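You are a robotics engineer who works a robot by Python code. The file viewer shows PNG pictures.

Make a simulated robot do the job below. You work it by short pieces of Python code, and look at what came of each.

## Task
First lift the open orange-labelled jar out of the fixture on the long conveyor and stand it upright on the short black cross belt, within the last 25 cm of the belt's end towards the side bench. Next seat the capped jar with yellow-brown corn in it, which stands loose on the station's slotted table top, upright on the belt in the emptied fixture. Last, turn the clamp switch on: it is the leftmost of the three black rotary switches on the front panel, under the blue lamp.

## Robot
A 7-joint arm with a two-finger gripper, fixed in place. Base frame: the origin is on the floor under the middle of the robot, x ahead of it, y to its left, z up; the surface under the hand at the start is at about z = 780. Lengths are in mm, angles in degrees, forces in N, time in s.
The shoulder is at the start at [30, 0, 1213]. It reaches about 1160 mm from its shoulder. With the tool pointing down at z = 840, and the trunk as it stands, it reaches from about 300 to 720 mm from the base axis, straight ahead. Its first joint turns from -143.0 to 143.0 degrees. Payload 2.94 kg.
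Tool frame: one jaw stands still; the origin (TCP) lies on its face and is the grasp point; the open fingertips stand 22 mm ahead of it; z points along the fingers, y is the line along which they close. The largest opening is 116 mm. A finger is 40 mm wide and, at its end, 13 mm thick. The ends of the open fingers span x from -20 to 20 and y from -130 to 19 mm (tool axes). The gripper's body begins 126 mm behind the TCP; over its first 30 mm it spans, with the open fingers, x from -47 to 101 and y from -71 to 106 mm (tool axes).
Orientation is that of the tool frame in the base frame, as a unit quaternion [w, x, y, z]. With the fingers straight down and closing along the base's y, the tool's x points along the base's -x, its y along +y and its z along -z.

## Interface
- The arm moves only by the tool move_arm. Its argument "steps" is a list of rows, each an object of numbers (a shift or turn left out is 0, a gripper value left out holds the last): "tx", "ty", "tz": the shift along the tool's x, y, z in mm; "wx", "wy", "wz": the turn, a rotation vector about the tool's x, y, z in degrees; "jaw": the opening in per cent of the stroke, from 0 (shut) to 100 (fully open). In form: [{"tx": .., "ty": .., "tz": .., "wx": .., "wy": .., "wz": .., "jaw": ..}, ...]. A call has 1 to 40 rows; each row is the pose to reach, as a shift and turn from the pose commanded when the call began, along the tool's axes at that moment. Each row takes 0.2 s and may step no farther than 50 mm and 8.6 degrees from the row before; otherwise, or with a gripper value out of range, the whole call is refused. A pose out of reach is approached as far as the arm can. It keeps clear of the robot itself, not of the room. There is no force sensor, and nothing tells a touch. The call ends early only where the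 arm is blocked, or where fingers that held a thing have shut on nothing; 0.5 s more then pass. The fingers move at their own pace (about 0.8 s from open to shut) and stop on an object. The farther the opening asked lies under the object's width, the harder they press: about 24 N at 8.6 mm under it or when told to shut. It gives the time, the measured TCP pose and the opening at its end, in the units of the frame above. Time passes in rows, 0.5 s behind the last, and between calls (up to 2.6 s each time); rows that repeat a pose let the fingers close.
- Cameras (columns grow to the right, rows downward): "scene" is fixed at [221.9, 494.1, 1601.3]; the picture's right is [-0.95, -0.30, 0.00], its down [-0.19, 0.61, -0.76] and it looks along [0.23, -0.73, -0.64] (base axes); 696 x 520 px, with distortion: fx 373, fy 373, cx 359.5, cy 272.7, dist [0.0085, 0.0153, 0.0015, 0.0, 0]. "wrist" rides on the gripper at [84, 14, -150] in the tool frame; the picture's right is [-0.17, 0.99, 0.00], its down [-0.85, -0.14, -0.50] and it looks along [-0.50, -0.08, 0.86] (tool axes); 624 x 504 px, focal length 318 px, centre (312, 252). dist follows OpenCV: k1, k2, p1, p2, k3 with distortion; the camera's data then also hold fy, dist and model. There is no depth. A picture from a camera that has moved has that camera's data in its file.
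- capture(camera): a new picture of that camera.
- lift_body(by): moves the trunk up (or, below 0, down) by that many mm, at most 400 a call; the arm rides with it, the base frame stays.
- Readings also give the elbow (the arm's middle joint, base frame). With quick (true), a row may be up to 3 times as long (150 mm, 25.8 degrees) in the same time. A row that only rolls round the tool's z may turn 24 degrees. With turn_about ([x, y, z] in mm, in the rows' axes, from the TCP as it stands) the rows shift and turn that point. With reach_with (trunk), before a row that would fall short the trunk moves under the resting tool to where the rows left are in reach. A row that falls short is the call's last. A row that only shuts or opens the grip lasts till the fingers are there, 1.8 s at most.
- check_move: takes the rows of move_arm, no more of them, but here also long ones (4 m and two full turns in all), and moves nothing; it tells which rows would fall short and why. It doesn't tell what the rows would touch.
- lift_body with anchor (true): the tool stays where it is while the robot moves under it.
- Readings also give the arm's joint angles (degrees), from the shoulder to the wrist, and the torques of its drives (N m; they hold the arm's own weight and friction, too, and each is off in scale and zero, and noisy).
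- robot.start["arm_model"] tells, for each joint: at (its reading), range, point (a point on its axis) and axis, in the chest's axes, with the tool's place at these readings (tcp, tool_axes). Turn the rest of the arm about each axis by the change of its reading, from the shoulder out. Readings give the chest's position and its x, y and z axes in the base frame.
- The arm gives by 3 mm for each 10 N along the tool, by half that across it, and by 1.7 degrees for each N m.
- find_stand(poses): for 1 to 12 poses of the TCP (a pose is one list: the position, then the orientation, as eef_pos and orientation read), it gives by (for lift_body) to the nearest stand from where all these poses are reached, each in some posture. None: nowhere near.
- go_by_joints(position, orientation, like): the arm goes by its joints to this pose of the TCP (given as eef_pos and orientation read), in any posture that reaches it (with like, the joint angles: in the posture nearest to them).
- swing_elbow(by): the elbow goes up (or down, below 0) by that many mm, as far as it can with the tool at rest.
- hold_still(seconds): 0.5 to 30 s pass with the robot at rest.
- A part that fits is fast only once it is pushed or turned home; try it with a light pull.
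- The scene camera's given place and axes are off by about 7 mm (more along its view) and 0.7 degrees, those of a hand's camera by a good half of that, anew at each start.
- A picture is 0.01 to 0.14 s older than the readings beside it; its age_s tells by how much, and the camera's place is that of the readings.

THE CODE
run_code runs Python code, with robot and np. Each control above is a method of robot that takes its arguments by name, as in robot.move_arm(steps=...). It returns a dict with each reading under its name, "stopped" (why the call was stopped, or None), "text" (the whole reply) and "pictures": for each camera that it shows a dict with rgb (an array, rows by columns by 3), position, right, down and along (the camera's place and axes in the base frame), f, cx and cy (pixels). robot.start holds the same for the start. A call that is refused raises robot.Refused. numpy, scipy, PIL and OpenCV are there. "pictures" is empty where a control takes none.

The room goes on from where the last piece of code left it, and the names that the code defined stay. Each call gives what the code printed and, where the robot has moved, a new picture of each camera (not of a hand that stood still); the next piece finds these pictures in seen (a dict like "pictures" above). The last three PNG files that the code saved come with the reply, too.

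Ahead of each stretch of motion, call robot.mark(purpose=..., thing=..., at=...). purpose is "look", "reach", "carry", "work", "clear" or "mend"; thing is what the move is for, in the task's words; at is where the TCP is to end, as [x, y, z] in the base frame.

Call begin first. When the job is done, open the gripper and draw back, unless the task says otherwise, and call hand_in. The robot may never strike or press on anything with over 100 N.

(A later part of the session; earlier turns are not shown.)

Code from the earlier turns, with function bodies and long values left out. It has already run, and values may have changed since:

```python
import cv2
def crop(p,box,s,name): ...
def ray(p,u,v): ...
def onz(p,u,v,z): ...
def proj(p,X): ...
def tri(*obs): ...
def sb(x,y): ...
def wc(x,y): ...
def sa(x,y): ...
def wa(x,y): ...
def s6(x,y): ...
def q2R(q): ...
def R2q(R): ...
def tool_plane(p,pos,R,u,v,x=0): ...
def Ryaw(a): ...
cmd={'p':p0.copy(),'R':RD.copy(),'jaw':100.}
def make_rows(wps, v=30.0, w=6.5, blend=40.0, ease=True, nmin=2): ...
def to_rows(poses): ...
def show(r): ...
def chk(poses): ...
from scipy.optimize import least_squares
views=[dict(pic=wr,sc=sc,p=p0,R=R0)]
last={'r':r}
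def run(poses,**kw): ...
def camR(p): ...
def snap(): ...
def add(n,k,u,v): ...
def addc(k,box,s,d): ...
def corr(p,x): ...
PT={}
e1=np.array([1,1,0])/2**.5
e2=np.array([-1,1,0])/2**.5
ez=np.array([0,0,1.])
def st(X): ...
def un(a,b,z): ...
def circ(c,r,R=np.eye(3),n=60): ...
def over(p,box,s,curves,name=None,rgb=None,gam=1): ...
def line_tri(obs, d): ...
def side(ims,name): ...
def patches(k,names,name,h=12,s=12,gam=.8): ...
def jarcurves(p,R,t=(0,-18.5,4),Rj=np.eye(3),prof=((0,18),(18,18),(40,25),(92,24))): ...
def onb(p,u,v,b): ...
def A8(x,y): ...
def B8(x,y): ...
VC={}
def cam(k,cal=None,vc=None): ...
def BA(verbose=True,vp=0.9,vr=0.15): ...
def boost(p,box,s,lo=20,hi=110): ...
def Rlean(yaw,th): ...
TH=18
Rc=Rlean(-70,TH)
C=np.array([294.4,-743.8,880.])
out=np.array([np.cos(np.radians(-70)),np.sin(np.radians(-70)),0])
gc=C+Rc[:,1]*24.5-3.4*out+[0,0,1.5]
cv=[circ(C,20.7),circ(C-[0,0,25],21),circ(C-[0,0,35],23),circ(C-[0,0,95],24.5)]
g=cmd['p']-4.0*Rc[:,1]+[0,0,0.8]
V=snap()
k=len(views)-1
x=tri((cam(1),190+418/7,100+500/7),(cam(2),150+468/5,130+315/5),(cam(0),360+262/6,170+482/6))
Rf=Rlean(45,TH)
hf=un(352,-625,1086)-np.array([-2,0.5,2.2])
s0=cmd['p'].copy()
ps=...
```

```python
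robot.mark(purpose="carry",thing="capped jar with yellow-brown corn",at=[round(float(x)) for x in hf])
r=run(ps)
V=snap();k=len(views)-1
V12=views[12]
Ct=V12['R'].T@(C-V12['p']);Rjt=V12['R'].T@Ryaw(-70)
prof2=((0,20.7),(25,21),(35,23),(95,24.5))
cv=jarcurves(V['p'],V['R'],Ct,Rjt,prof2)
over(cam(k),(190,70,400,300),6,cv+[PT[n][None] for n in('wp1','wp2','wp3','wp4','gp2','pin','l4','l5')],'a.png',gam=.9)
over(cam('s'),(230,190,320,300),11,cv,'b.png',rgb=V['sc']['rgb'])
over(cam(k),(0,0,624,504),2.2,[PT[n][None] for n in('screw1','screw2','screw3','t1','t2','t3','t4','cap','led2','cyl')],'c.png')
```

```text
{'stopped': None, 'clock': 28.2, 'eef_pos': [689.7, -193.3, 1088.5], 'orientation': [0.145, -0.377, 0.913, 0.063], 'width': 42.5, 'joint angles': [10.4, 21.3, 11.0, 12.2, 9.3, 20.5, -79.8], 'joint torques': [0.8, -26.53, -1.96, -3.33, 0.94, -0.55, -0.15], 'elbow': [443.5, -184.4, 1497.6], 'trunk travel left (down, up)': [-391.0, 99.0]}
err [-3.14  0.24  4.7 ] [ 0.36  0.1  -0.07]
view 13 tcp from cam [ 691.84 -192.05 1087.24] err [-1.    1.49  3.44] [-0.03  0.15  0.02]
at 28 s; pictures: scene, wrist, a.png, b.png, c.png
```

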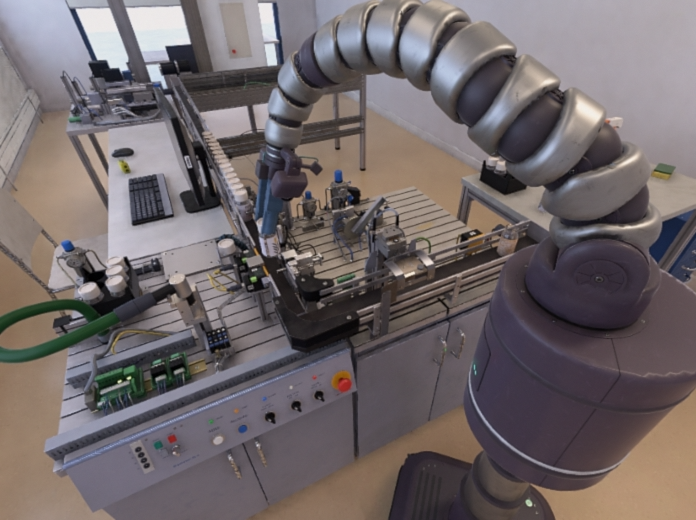

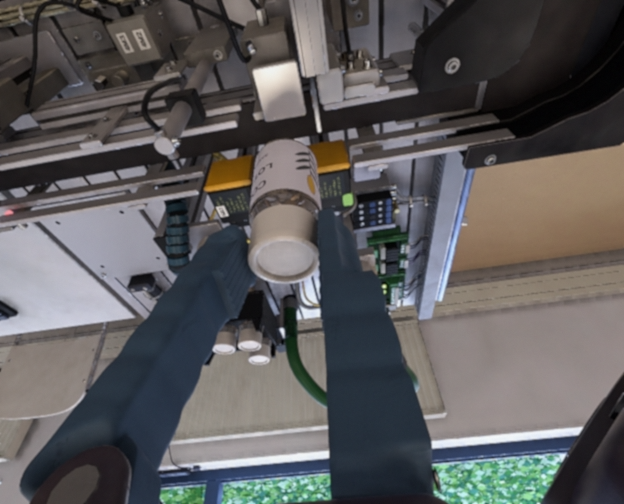

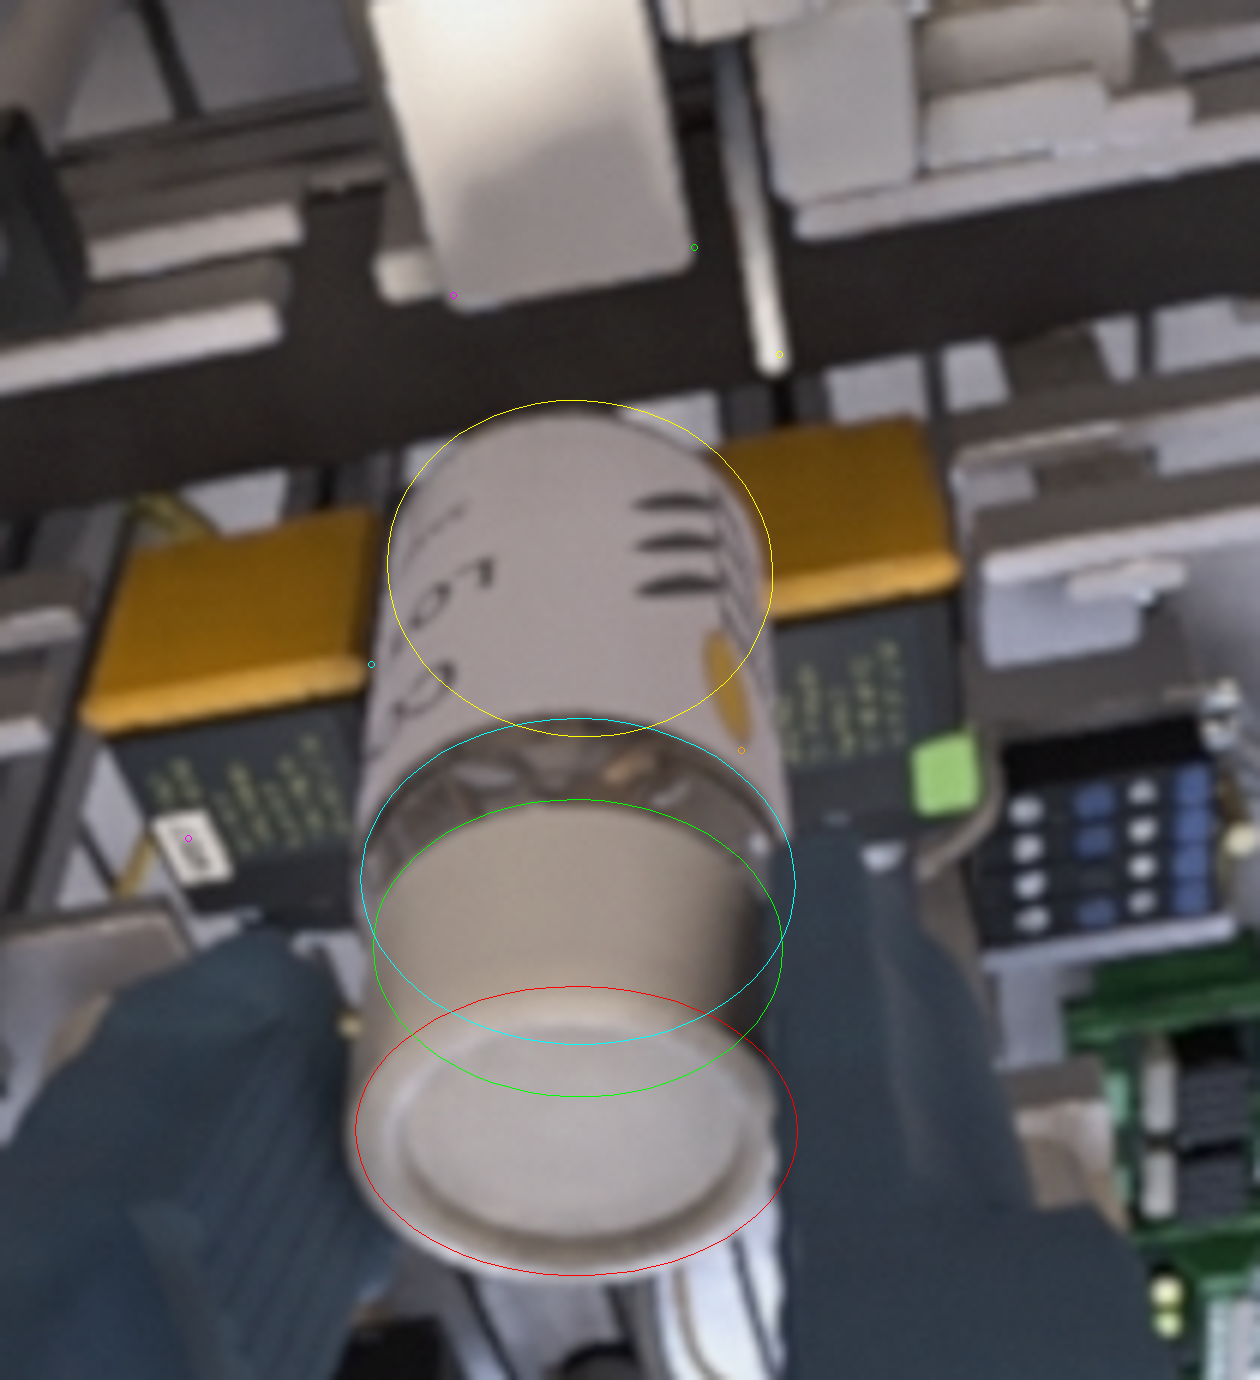

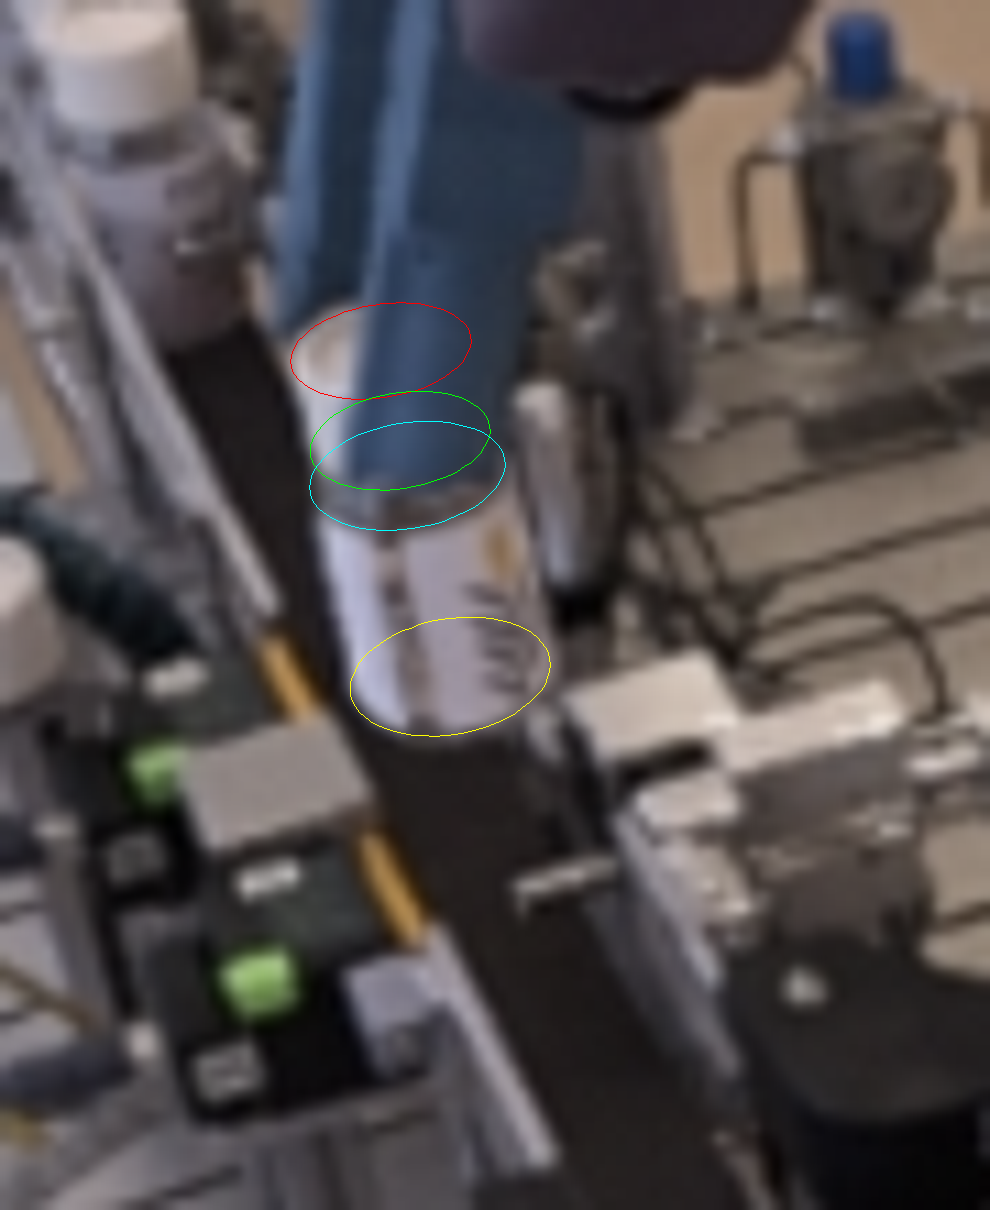

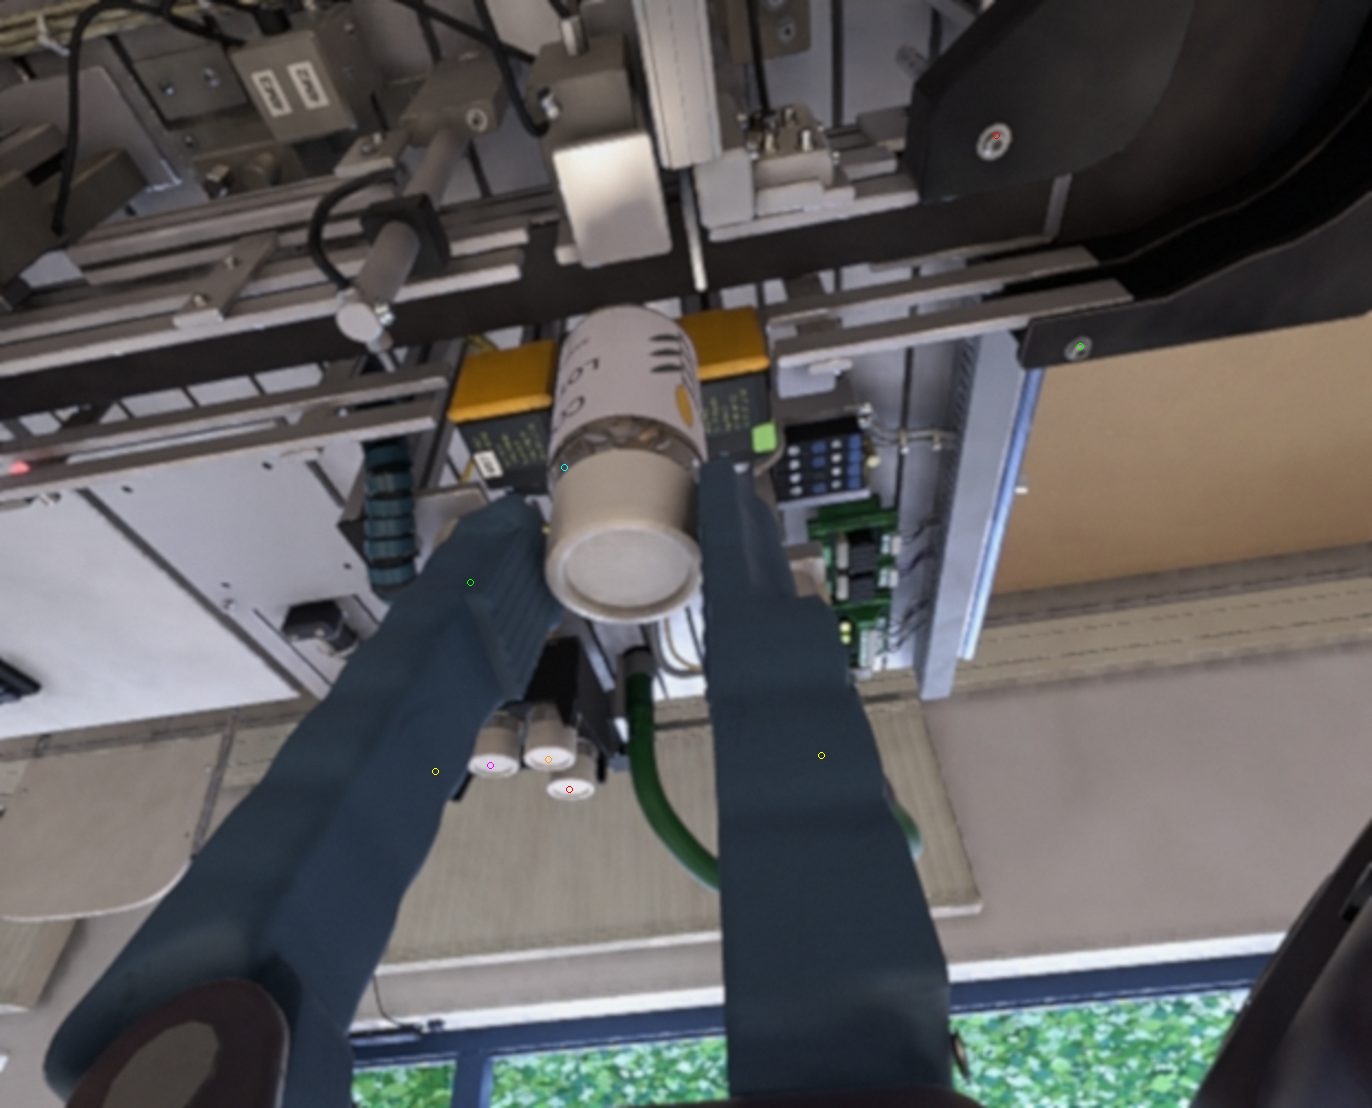

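```python
c12=cam(12);Cc=camR(c12).T@(C-c12['position']);Ac=camR(c12).T@np.array([0,0,-1.])
addc(13,(190,70),6,dict(wp1=(455,314),wp4=(697,267),pin=(772,368),l4=(192,848),led1=(945,774)))
addc(13,(0,0),2.2,dict(wp2=(553,153),wp3=(645,132),screw1=(994,142),screw2=(1078,349),t2=(493,765),t3=(549,758),t4=(571,790),post=(358,323)))
addc(1,(0,0),2.2,dict(post=(347,394)));addc(6,(150,130),5,dict(post=(207,118)));addc('s',(230,190),11,dict(post=(538,397)))
addc(6,(240,80),8,dict(wp1=(293,574),wp4=(560,527),wp2=(220,220),wp3=(492,166),pin=(655,698)))
BA(['jar','wp1','wp4','gp2','gp4','pin','post','corn','foot'])
def jar_now(k):
    c=cam(k);top=c['position']+camR(c)@Cc;ax=camR(c)@Ac
    print('top',st(top),'bottom',st(top+102*ax));return top,ax
top,ax=jar_now(13);print(st(views[13]['p']),st(last['r']['eef_pos']))
```

```text
{'w': array([-5.07, -2.12, -3.63,  0.56, -0.31,  0.06]), 's': array([-0.59,  0.49, -4.28, -0.1 , -0.43,  0.27])} sd [0.63 1.29 1.43 0.15 0.15 0.14 2.9  3.15 2.92 0.17 0.15 0.14] cost 65.19217466727251
{0: array([ 0.4 ,  0.59,  0.2 , -0.05, -0.04,  0.05]), 1: array([-0.03,  0.45,  0.23,  0.1 ,  0.06,  0.05]), 2: array([-0.12, -0.51, -0.38,  0.14,  0.05, -0.07]), 7: array([ 0.12,  0.14,  0.42,  0.  ,  0.01, -0.04]), 6: array([-0.23, -0.07,  0.22,  0.03,  0.01, -0.07]), 8: array([ 0.09, -0.29,  0.13,  0.08,  0.02, -0.01]), 9: array([ 0.1 ,  0.46, -0.18, -0.13,  0.02, -0.01]), 10: array([ 0.34, -0.06,  0.02,  0.01,  0.04,  0.  ]), 13: array([ 0.65, -1.06, -1.15, -0.09, -0.08,  0.11])}
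wp1 [ 693.58 -232.86  966.82] [ 325.78 -655.09  966.82] [1.1 0.8 2.1] [('s', 0.4), (0, 0.7), (1, 0.5), (2, 0.6), (13, 0.4), (6, 0.2)]
wp4 [ 671.2  -211.29  967.52] [ 325.2  -624.01  967.52] [1.  0.8 2. ] [('s', 0.8), (0, 0.3), (1, 0.3), (2, 0.6), (13, 0.7), (6, 0.6)]
gp2 [ 751.64 -214.31  961.74] [ 379.95 -683.03  961.74] [1.5 0.9 2.3] [('s', 0.4), (0, 0.2), (1, 0.3), (2, 0.2)]
gp4 [ 752.13 -157.08  961.12] [ 420.76 -642.91  961.12] [1.4 1.1 2.2] [('s', 0.3), (0, 0.3), (1, 0.6), (2, 0.4)]
pin [ 685.5  -186.18  942.56] [ 353.08 -616.37  942.56] [1.1 0.9 2.2] [(1, 0.4), ('s', 0.8), (13, 0.2), (6, 0.5)]
jar [ 704.56 -205.16  997.13] [ 353.13 -643.26  997.13] [1.2 0.9 2.1] [(1, 0.4), (0, 0.3), ('s', 0.5), (2, 0.5)]
foot [ 573.48 -488.99  776.8 ] [  59.74 -751.28  776.8 ] [1.7 1.5 2.8] [(7, 0.2), (0, 0.3), ('s', 0.5)]
corn [ 294.18 -743.85  877.95] [-317.97 -734.    877.95] [1.3 2.2 2.9] [(7, 0.3), ('s', 0.4), (10, 0.1), (9, 0.2), (8, 0.1)]
post [ 719.57 -287.54 1019.78] [ 305.49 -712.13 1019.78] [1.3 0.9 2. ] [(13, 0.1), (1, 0.0), (6, 0.1), ('s', 0.1)]
top [ 352.36 -644.5  1086.32] bottom [ 351.78 -644.24  984.32]
[ 353.41 -625.   1087.24] [ 351.01 -624.38 1088.5 ]
at 28 s; pictures: none, as the robot has not moved
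```

```python
s0=cmd['p']+0.6*e1-1.0*e2
robot.mark(purpose="carry",thing="capped jar with yellow-brown corn",at=[round(float(x)) for x in s0-[0,0,77]])
r=run([(s0-[0,0,dz],Rf,22) for dz in(6,16,24,29)])
V=snap();k=len(views)-1
def register(k,ref,names,h=9):
    # pose of view k from patches of view ref, warped by horizontal planes
    g=lambda p:cv2.cvtColor(p['rgb'],cv2.COLOR_RGB2GRAY).astype(np.float32)
    A,Bm=g(views[ref]['pic']),g(views[k]['pic']);ca,cb=cam(ref),cam(k);o={}
    for n in names:
        X=PT[n];u,v=proj(cb,X)
        if not(h+8<u<616-h and h+8<v<496-h): continue
        q=X+np.array([[8,8,0],[8,-8,0],[-8,8,0],[-8,-8,0]])
        H=cv2.getPerspectiveTransform((proj(ca,q)-.5).astype(np.float32),((proj(cb,q)-[u,v]+h)*4).astype(np.float32))
        T=cv2.warpPerspective(A,H,(8*h,8*h),flags=cv2.INTER_CUBIC)
        M=np.array([[4,0,(h+7-u+.5)*4],[0,4,(h+7-v+.5)*4]],np.float32)
        W=cv2.warpAffine(Bm,M,(8*(h+7),8*(h+7)),flags=cv2.INTER_CUBIC)
        _,mx,_,loc=cv2.minMaxLoc(cv2.matchTemplate(W,T,cv2.TM_CCOEFF_NORMED))
        d=np.array(loc)/4-7;print(n,round(mx,2),d,end='; ')
        if mx>.75:o[n]=np.array([u,v])+d
    def res(x): return np.r_[x[:3]/1.5,x[3:]/0.2,np.concatenate([(proj(cam(k,None,{k:x}),PT[n])-q)/.5 for n,q in o.items()])]
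    VC[k]=least_squares(res,np.zeros(6),loss='soft_l1').x;print('\n',VC[k])
NM=['wp1','wp2','wp3','wp4','screw1','screw2','l4','t2','t3','t4','post']
register(k,13,NM);jar_now(k)
over(cam(k),(190,70,400,300),6,jarcurves(V['p'],V['R'],Ct,Rjt,prof2)[:0]+[PT[n][None] for n in('wp1','wp2','wp3','wp4','gp2','pin','l4','l5')],'a.png',gam=.9)
over(cam('s'),(230,190,320,300),11,[],'b.png',rgb=V['sc']['rgb'])
```

```text
{'stopped': None, 'clock': 29.7, 'eef_pos': [692.1, -193.7, 1058.1], 'orientation': [0.143, -0.377, 0.913, 0.06], 'width': 42.5, 'joint angles': [10.0, 22.4, 11.1, 12.0, 10.5, 19.7, -81.0], 'joint torques': [1.12, -27.51, -1.67, -5.87, 0.8, -0.37, -0.14], 'elbow': [449.1, -183.9, 1476.9], 'trunk travel left (down, up)': [-391.0, 99.0]}
err [-1.87  0.12  3.3 ] [-0.04  0.18 -0.11]
view 14 tcp from cam [ 695.14 -190.68 1058.26] err [1.16 3.15 3.46] [-0.12  0.05 -0.06]
wp1 0.84 [-1.25  2.75]; wp2 1.0 [1.75 5.  ]; wp3 0.99 [1.5 5. ]; wp4 1.0 [1.   4.25]; screw1 0.98 [0.   5.25]; screw2 0.98 [0.   3.75]; l4 0.66 [0.75 1.5 ]; t2 0.98 [0.25 1.75]; t3 0.98 [0.25 2.  ]; t4 0.99 [0.75 1.75]; post 0.99 [2.75 4.  ]; 
 [-0.38 -1.28 -1.19  0.24 -0.05 -0.1 ]
top [ 354.71 -646.58 1056.48] bottom [ 353.54 -646.71  954.48]
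at 30 s; pictures: scene, wrist, a.png, b.png
```

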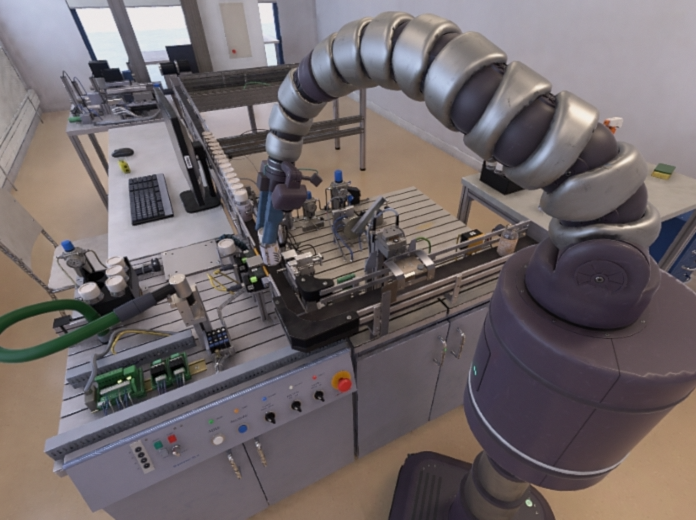

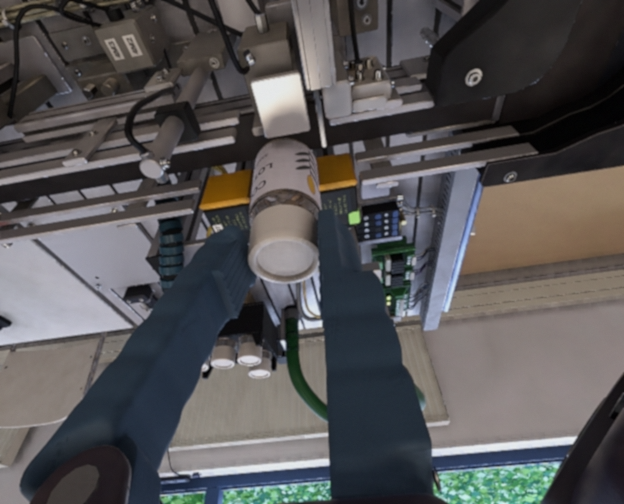

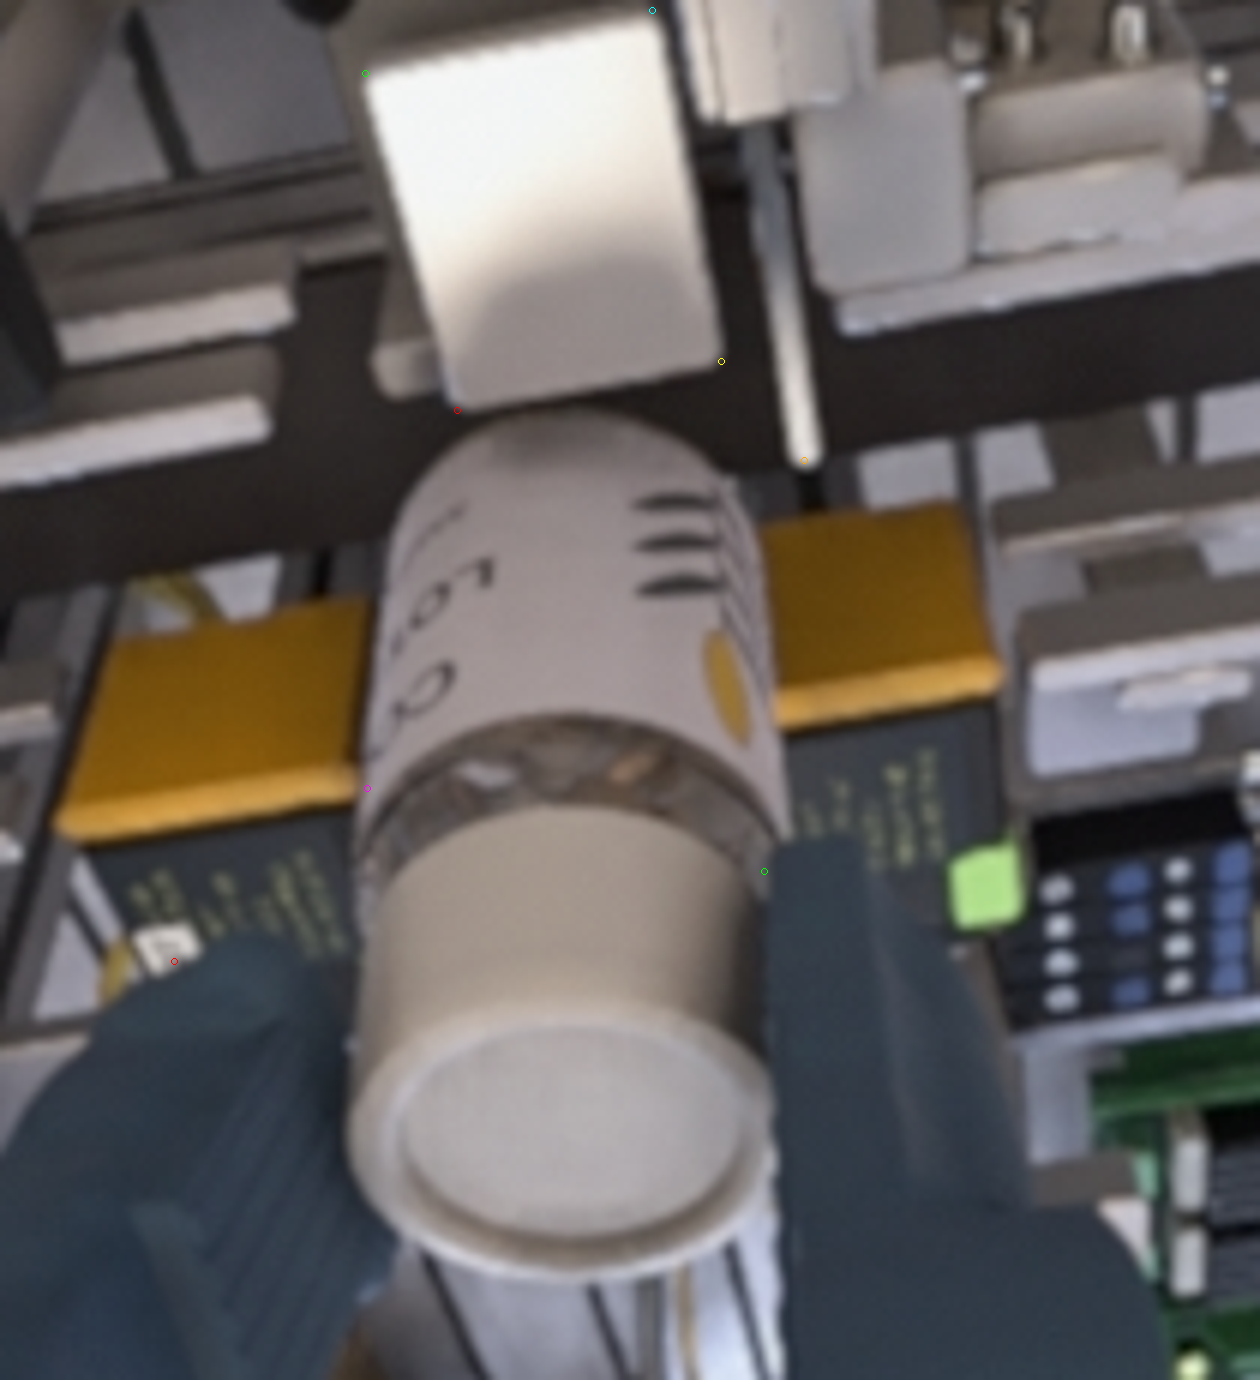

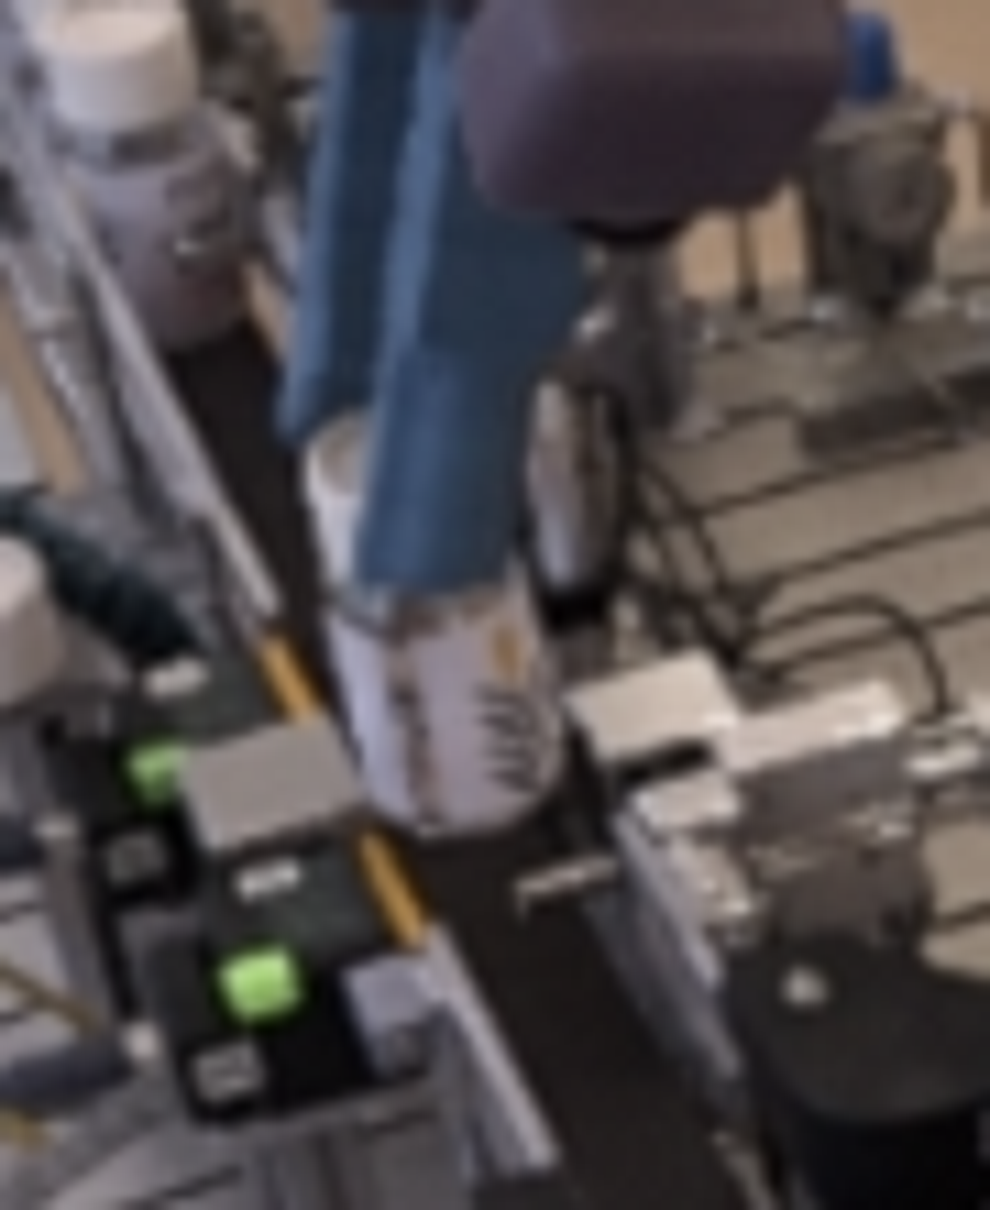

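```python
s0=cmd['p']-1.0*e1+0.8*e2
robot.mark(purpose="carry",thing="capped jar with yellow-brown corn",at=[round(float(x)) for x in s0-[0,0,49.5]])
r=run([(s0-[0,0,dz],Rf,22) for dz in(7,19,32,42,47,49.5)])
V=snap();k=len(views)-1
register(k,14,NM);jar_now(k)
over(cam(k),(190,70,400,300),6,[PT[n][None] for n in('wp1','wp2','wp3','wp4','gp2','pin','l4','l5')],'a.png',gam=.9)
over(cam('s'),(170,220,370,460),5,[],'b.png',rgb=V['sc']['rgb'])
```

```text
{'stopped': None, 'clock': 31.2, 'eef_pos': [690.7, -192.8, 1011.4], 'orientation': [0.146, -0.377, 0.913, 0.06], 'width': 42.5, 'joint angles': [9.5, 24.0, 11.6, 12.0, 13.0, 18.3, -84.0], 'joint torques': [1.3, -20.35, -1.4, -1.15, 0.53, 0.06, -0.15], 'elbow': [459.1, -188.7, 1438.5], 'trunk travel left (down, up)': [-391.0, 99.0]}
err [-2.    1.16  6.1 ] [ 0.09 -0.13 -0.13]
view 15 tcp from cam [ 691.54 -192.04 1011.2 ] err [-1.16  1.93  5.9 ] [ 0.02 -0.09 -0.14]
wp1 0.82 [3.25 1.25]; wp2 0.98 [2.75 1.25]; wp3 0.99 [2.25 1.25]; wp4 0.96 [1.  1.5]; screw1 0.95 [2.5 2.5]; screw2 0.96 [2.  2.5]; l4 0.53 [-5.75  7.  ]; t2 0.99 [-0.5  2. ]; t3 0.99 [0. 2.]; t4 0.99 [0. 2.]; post 0.86 [3.   0.25]; 
 [-1.01  0.4   0.11  0.37 -0.03 -0.24]
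top [ 352.91 -645.85 1009.47] bottom [ 351.85 -646.1   907.48]
at 31 s; pictures: scene, wrist, a.png, b.png
```

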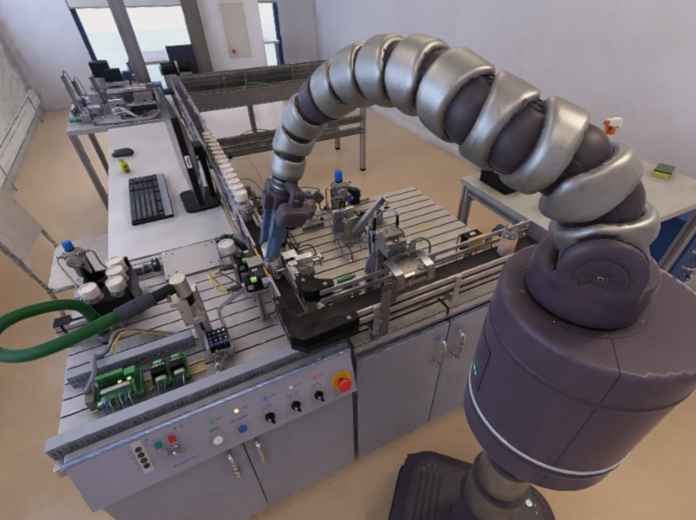

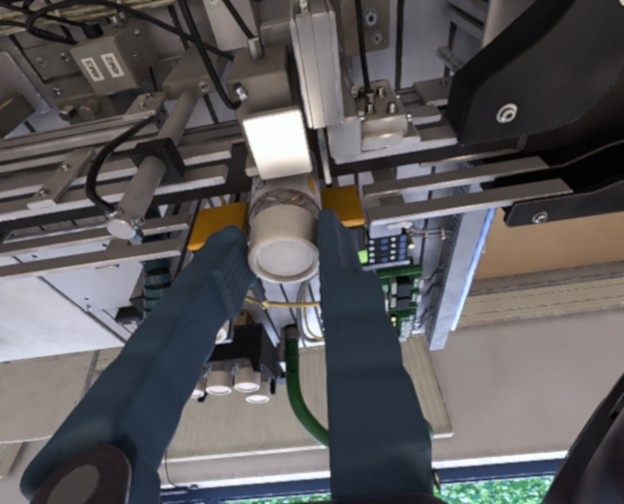

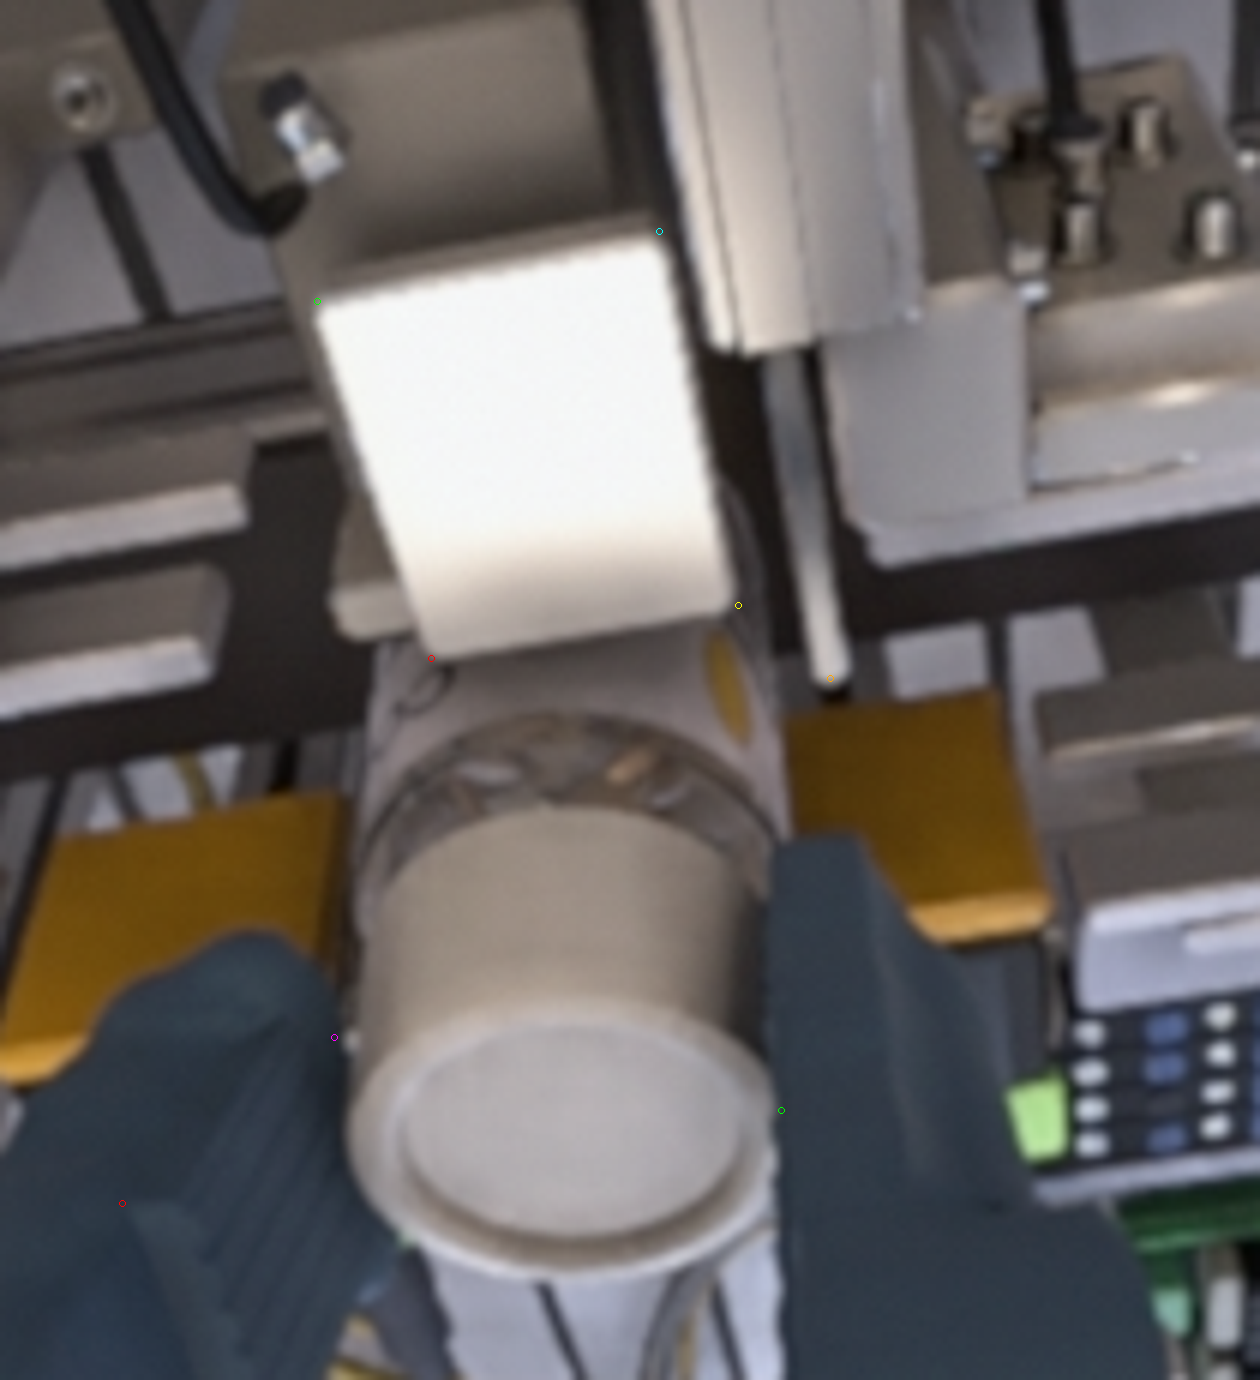

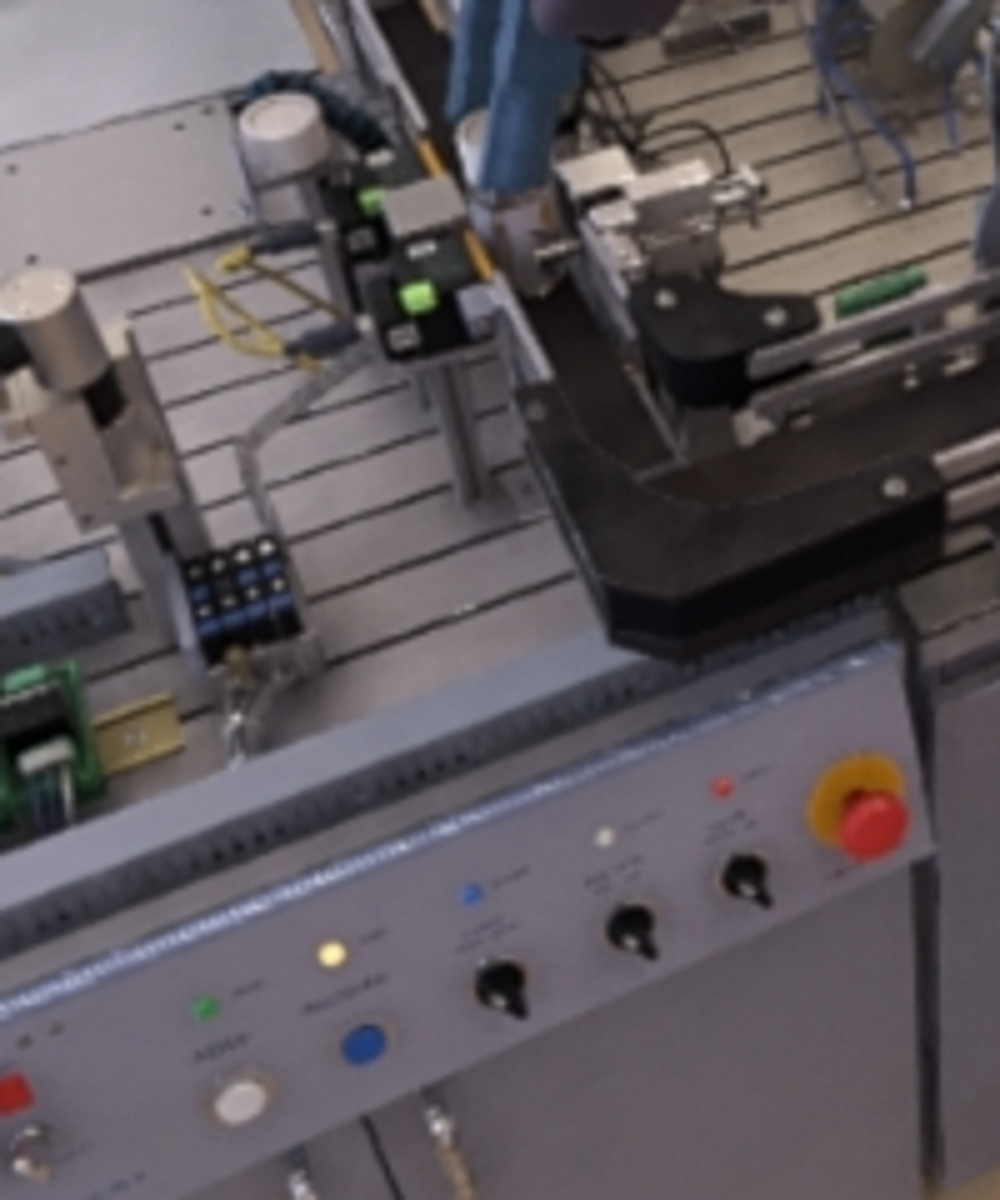

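```python
cs=cam('s')
def ona(p,u,v,a):
    o,d=ray(p,u,v);return o+d*(a-o@e1)/(d@e1)
def P8(x,y): return (cs,190+x/8,355+y/8)
top_edge=line_tri([(cam(1),1040/2.2,560/2.2),(cam(1),1020/2.2,800/2.2),(cam(13),1028/2.2,420/2.2),(cam(13),980/2.2,620/2.2),P8(400,325),P8(900,115),(cs,160/2.2,1025/2.2)],e1);print(top_edge)
bt=top_edge[0][1]
key=tri((cam(1),1050/2.2,662/2.2),(cam(13),1026/2.2,488/2.2),(cs,388/2.2,995/2.2));print('key',key,st(key[0]))
TL=st(onb(cs,137/2.2,1032/2.2,bt));print('TL',TL,'BL',st(ona(cs,205/2.2,1124/2.2,TL[0])))
TR=st(onb(cs,170+898/5,220+648/5,bt));print('TR',TR,'BR',st(ona(cs,170+930/5,220+850/5,TR[0])),st(onb(cs,170+930/5,220+850/5,bt)),st(onb(cs,205/2.2,1124/2.2,bt)))
for n,(x,y) in dict(green=(168,535),yellow=(371,446),blue=(595,350),white=(806,260),red=(995,181),bw=(227,680),bb=(423,590),k1=(641,490),k2=(848,400),k3=(1031,318),es=(1210,200)).items(): print(n,st(onb(*P8(x,y),bt)))
Rpn=np.stack([e1,ez,e2],1)
avg=np.mean([v['sc']['rgb'].astype(float) for v in views],0).astype(np.uint8)
over(cs,(190,355,365,465),8,[circ(onb(*P8(x,y),bt),rad,Rpn) for x,y,rad in((1210,200,30),(227,680,15),(423,590,15),(641,490,15))],'a.png',rgb=avg,gam=.7)
over(cs,(250,385,310,435),22,[],'b.png',rgb=avg,gam=.6)
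over(cs,(30,330,380,520),4,[],'c.png',rgb=avg,gam=.8)
```

```text
(array([   0.  , -390.  ,  787.68]), array([ 0.66,  1.37, -0.99, -0.99,  0.43,  0.12, -0.66,  0.  ]))
key (array([746.2, 252.6, 735.1]), [3.5, 1.0, 2.5]) [ 706.26 -349.03  735.1 ]
TL [ 904.64 -390.    792.99] BL [ 904.64 -354.58  652.28]
TR [ 245.04 -390.    788.2 ] BR [ 245.04 -356.14  640.29] [ 228.86 -390.    581.14] [ 930.16 -390.    591.  ]
green [ 625.3  -390.    733.24]
yellow [ 563.43 -390.    733.77]
blue [ 491.69 -390.    733.39]
white [ 420.35 -390.    732.91]
red [ 353.2  -390.    731.67]
bw [ 629.28 -390.    644.21]
bb [ 565.55 -390.    644.81]
k1 [ 490.96 -390.    645.66]
k2 [ 416.68 -390.    643.73]
k3 [ 347.43 -390.    643.53]
es [ 275.45 -390.    666.65]
at 31 s; pictures: a.png, b.png, c.png
```

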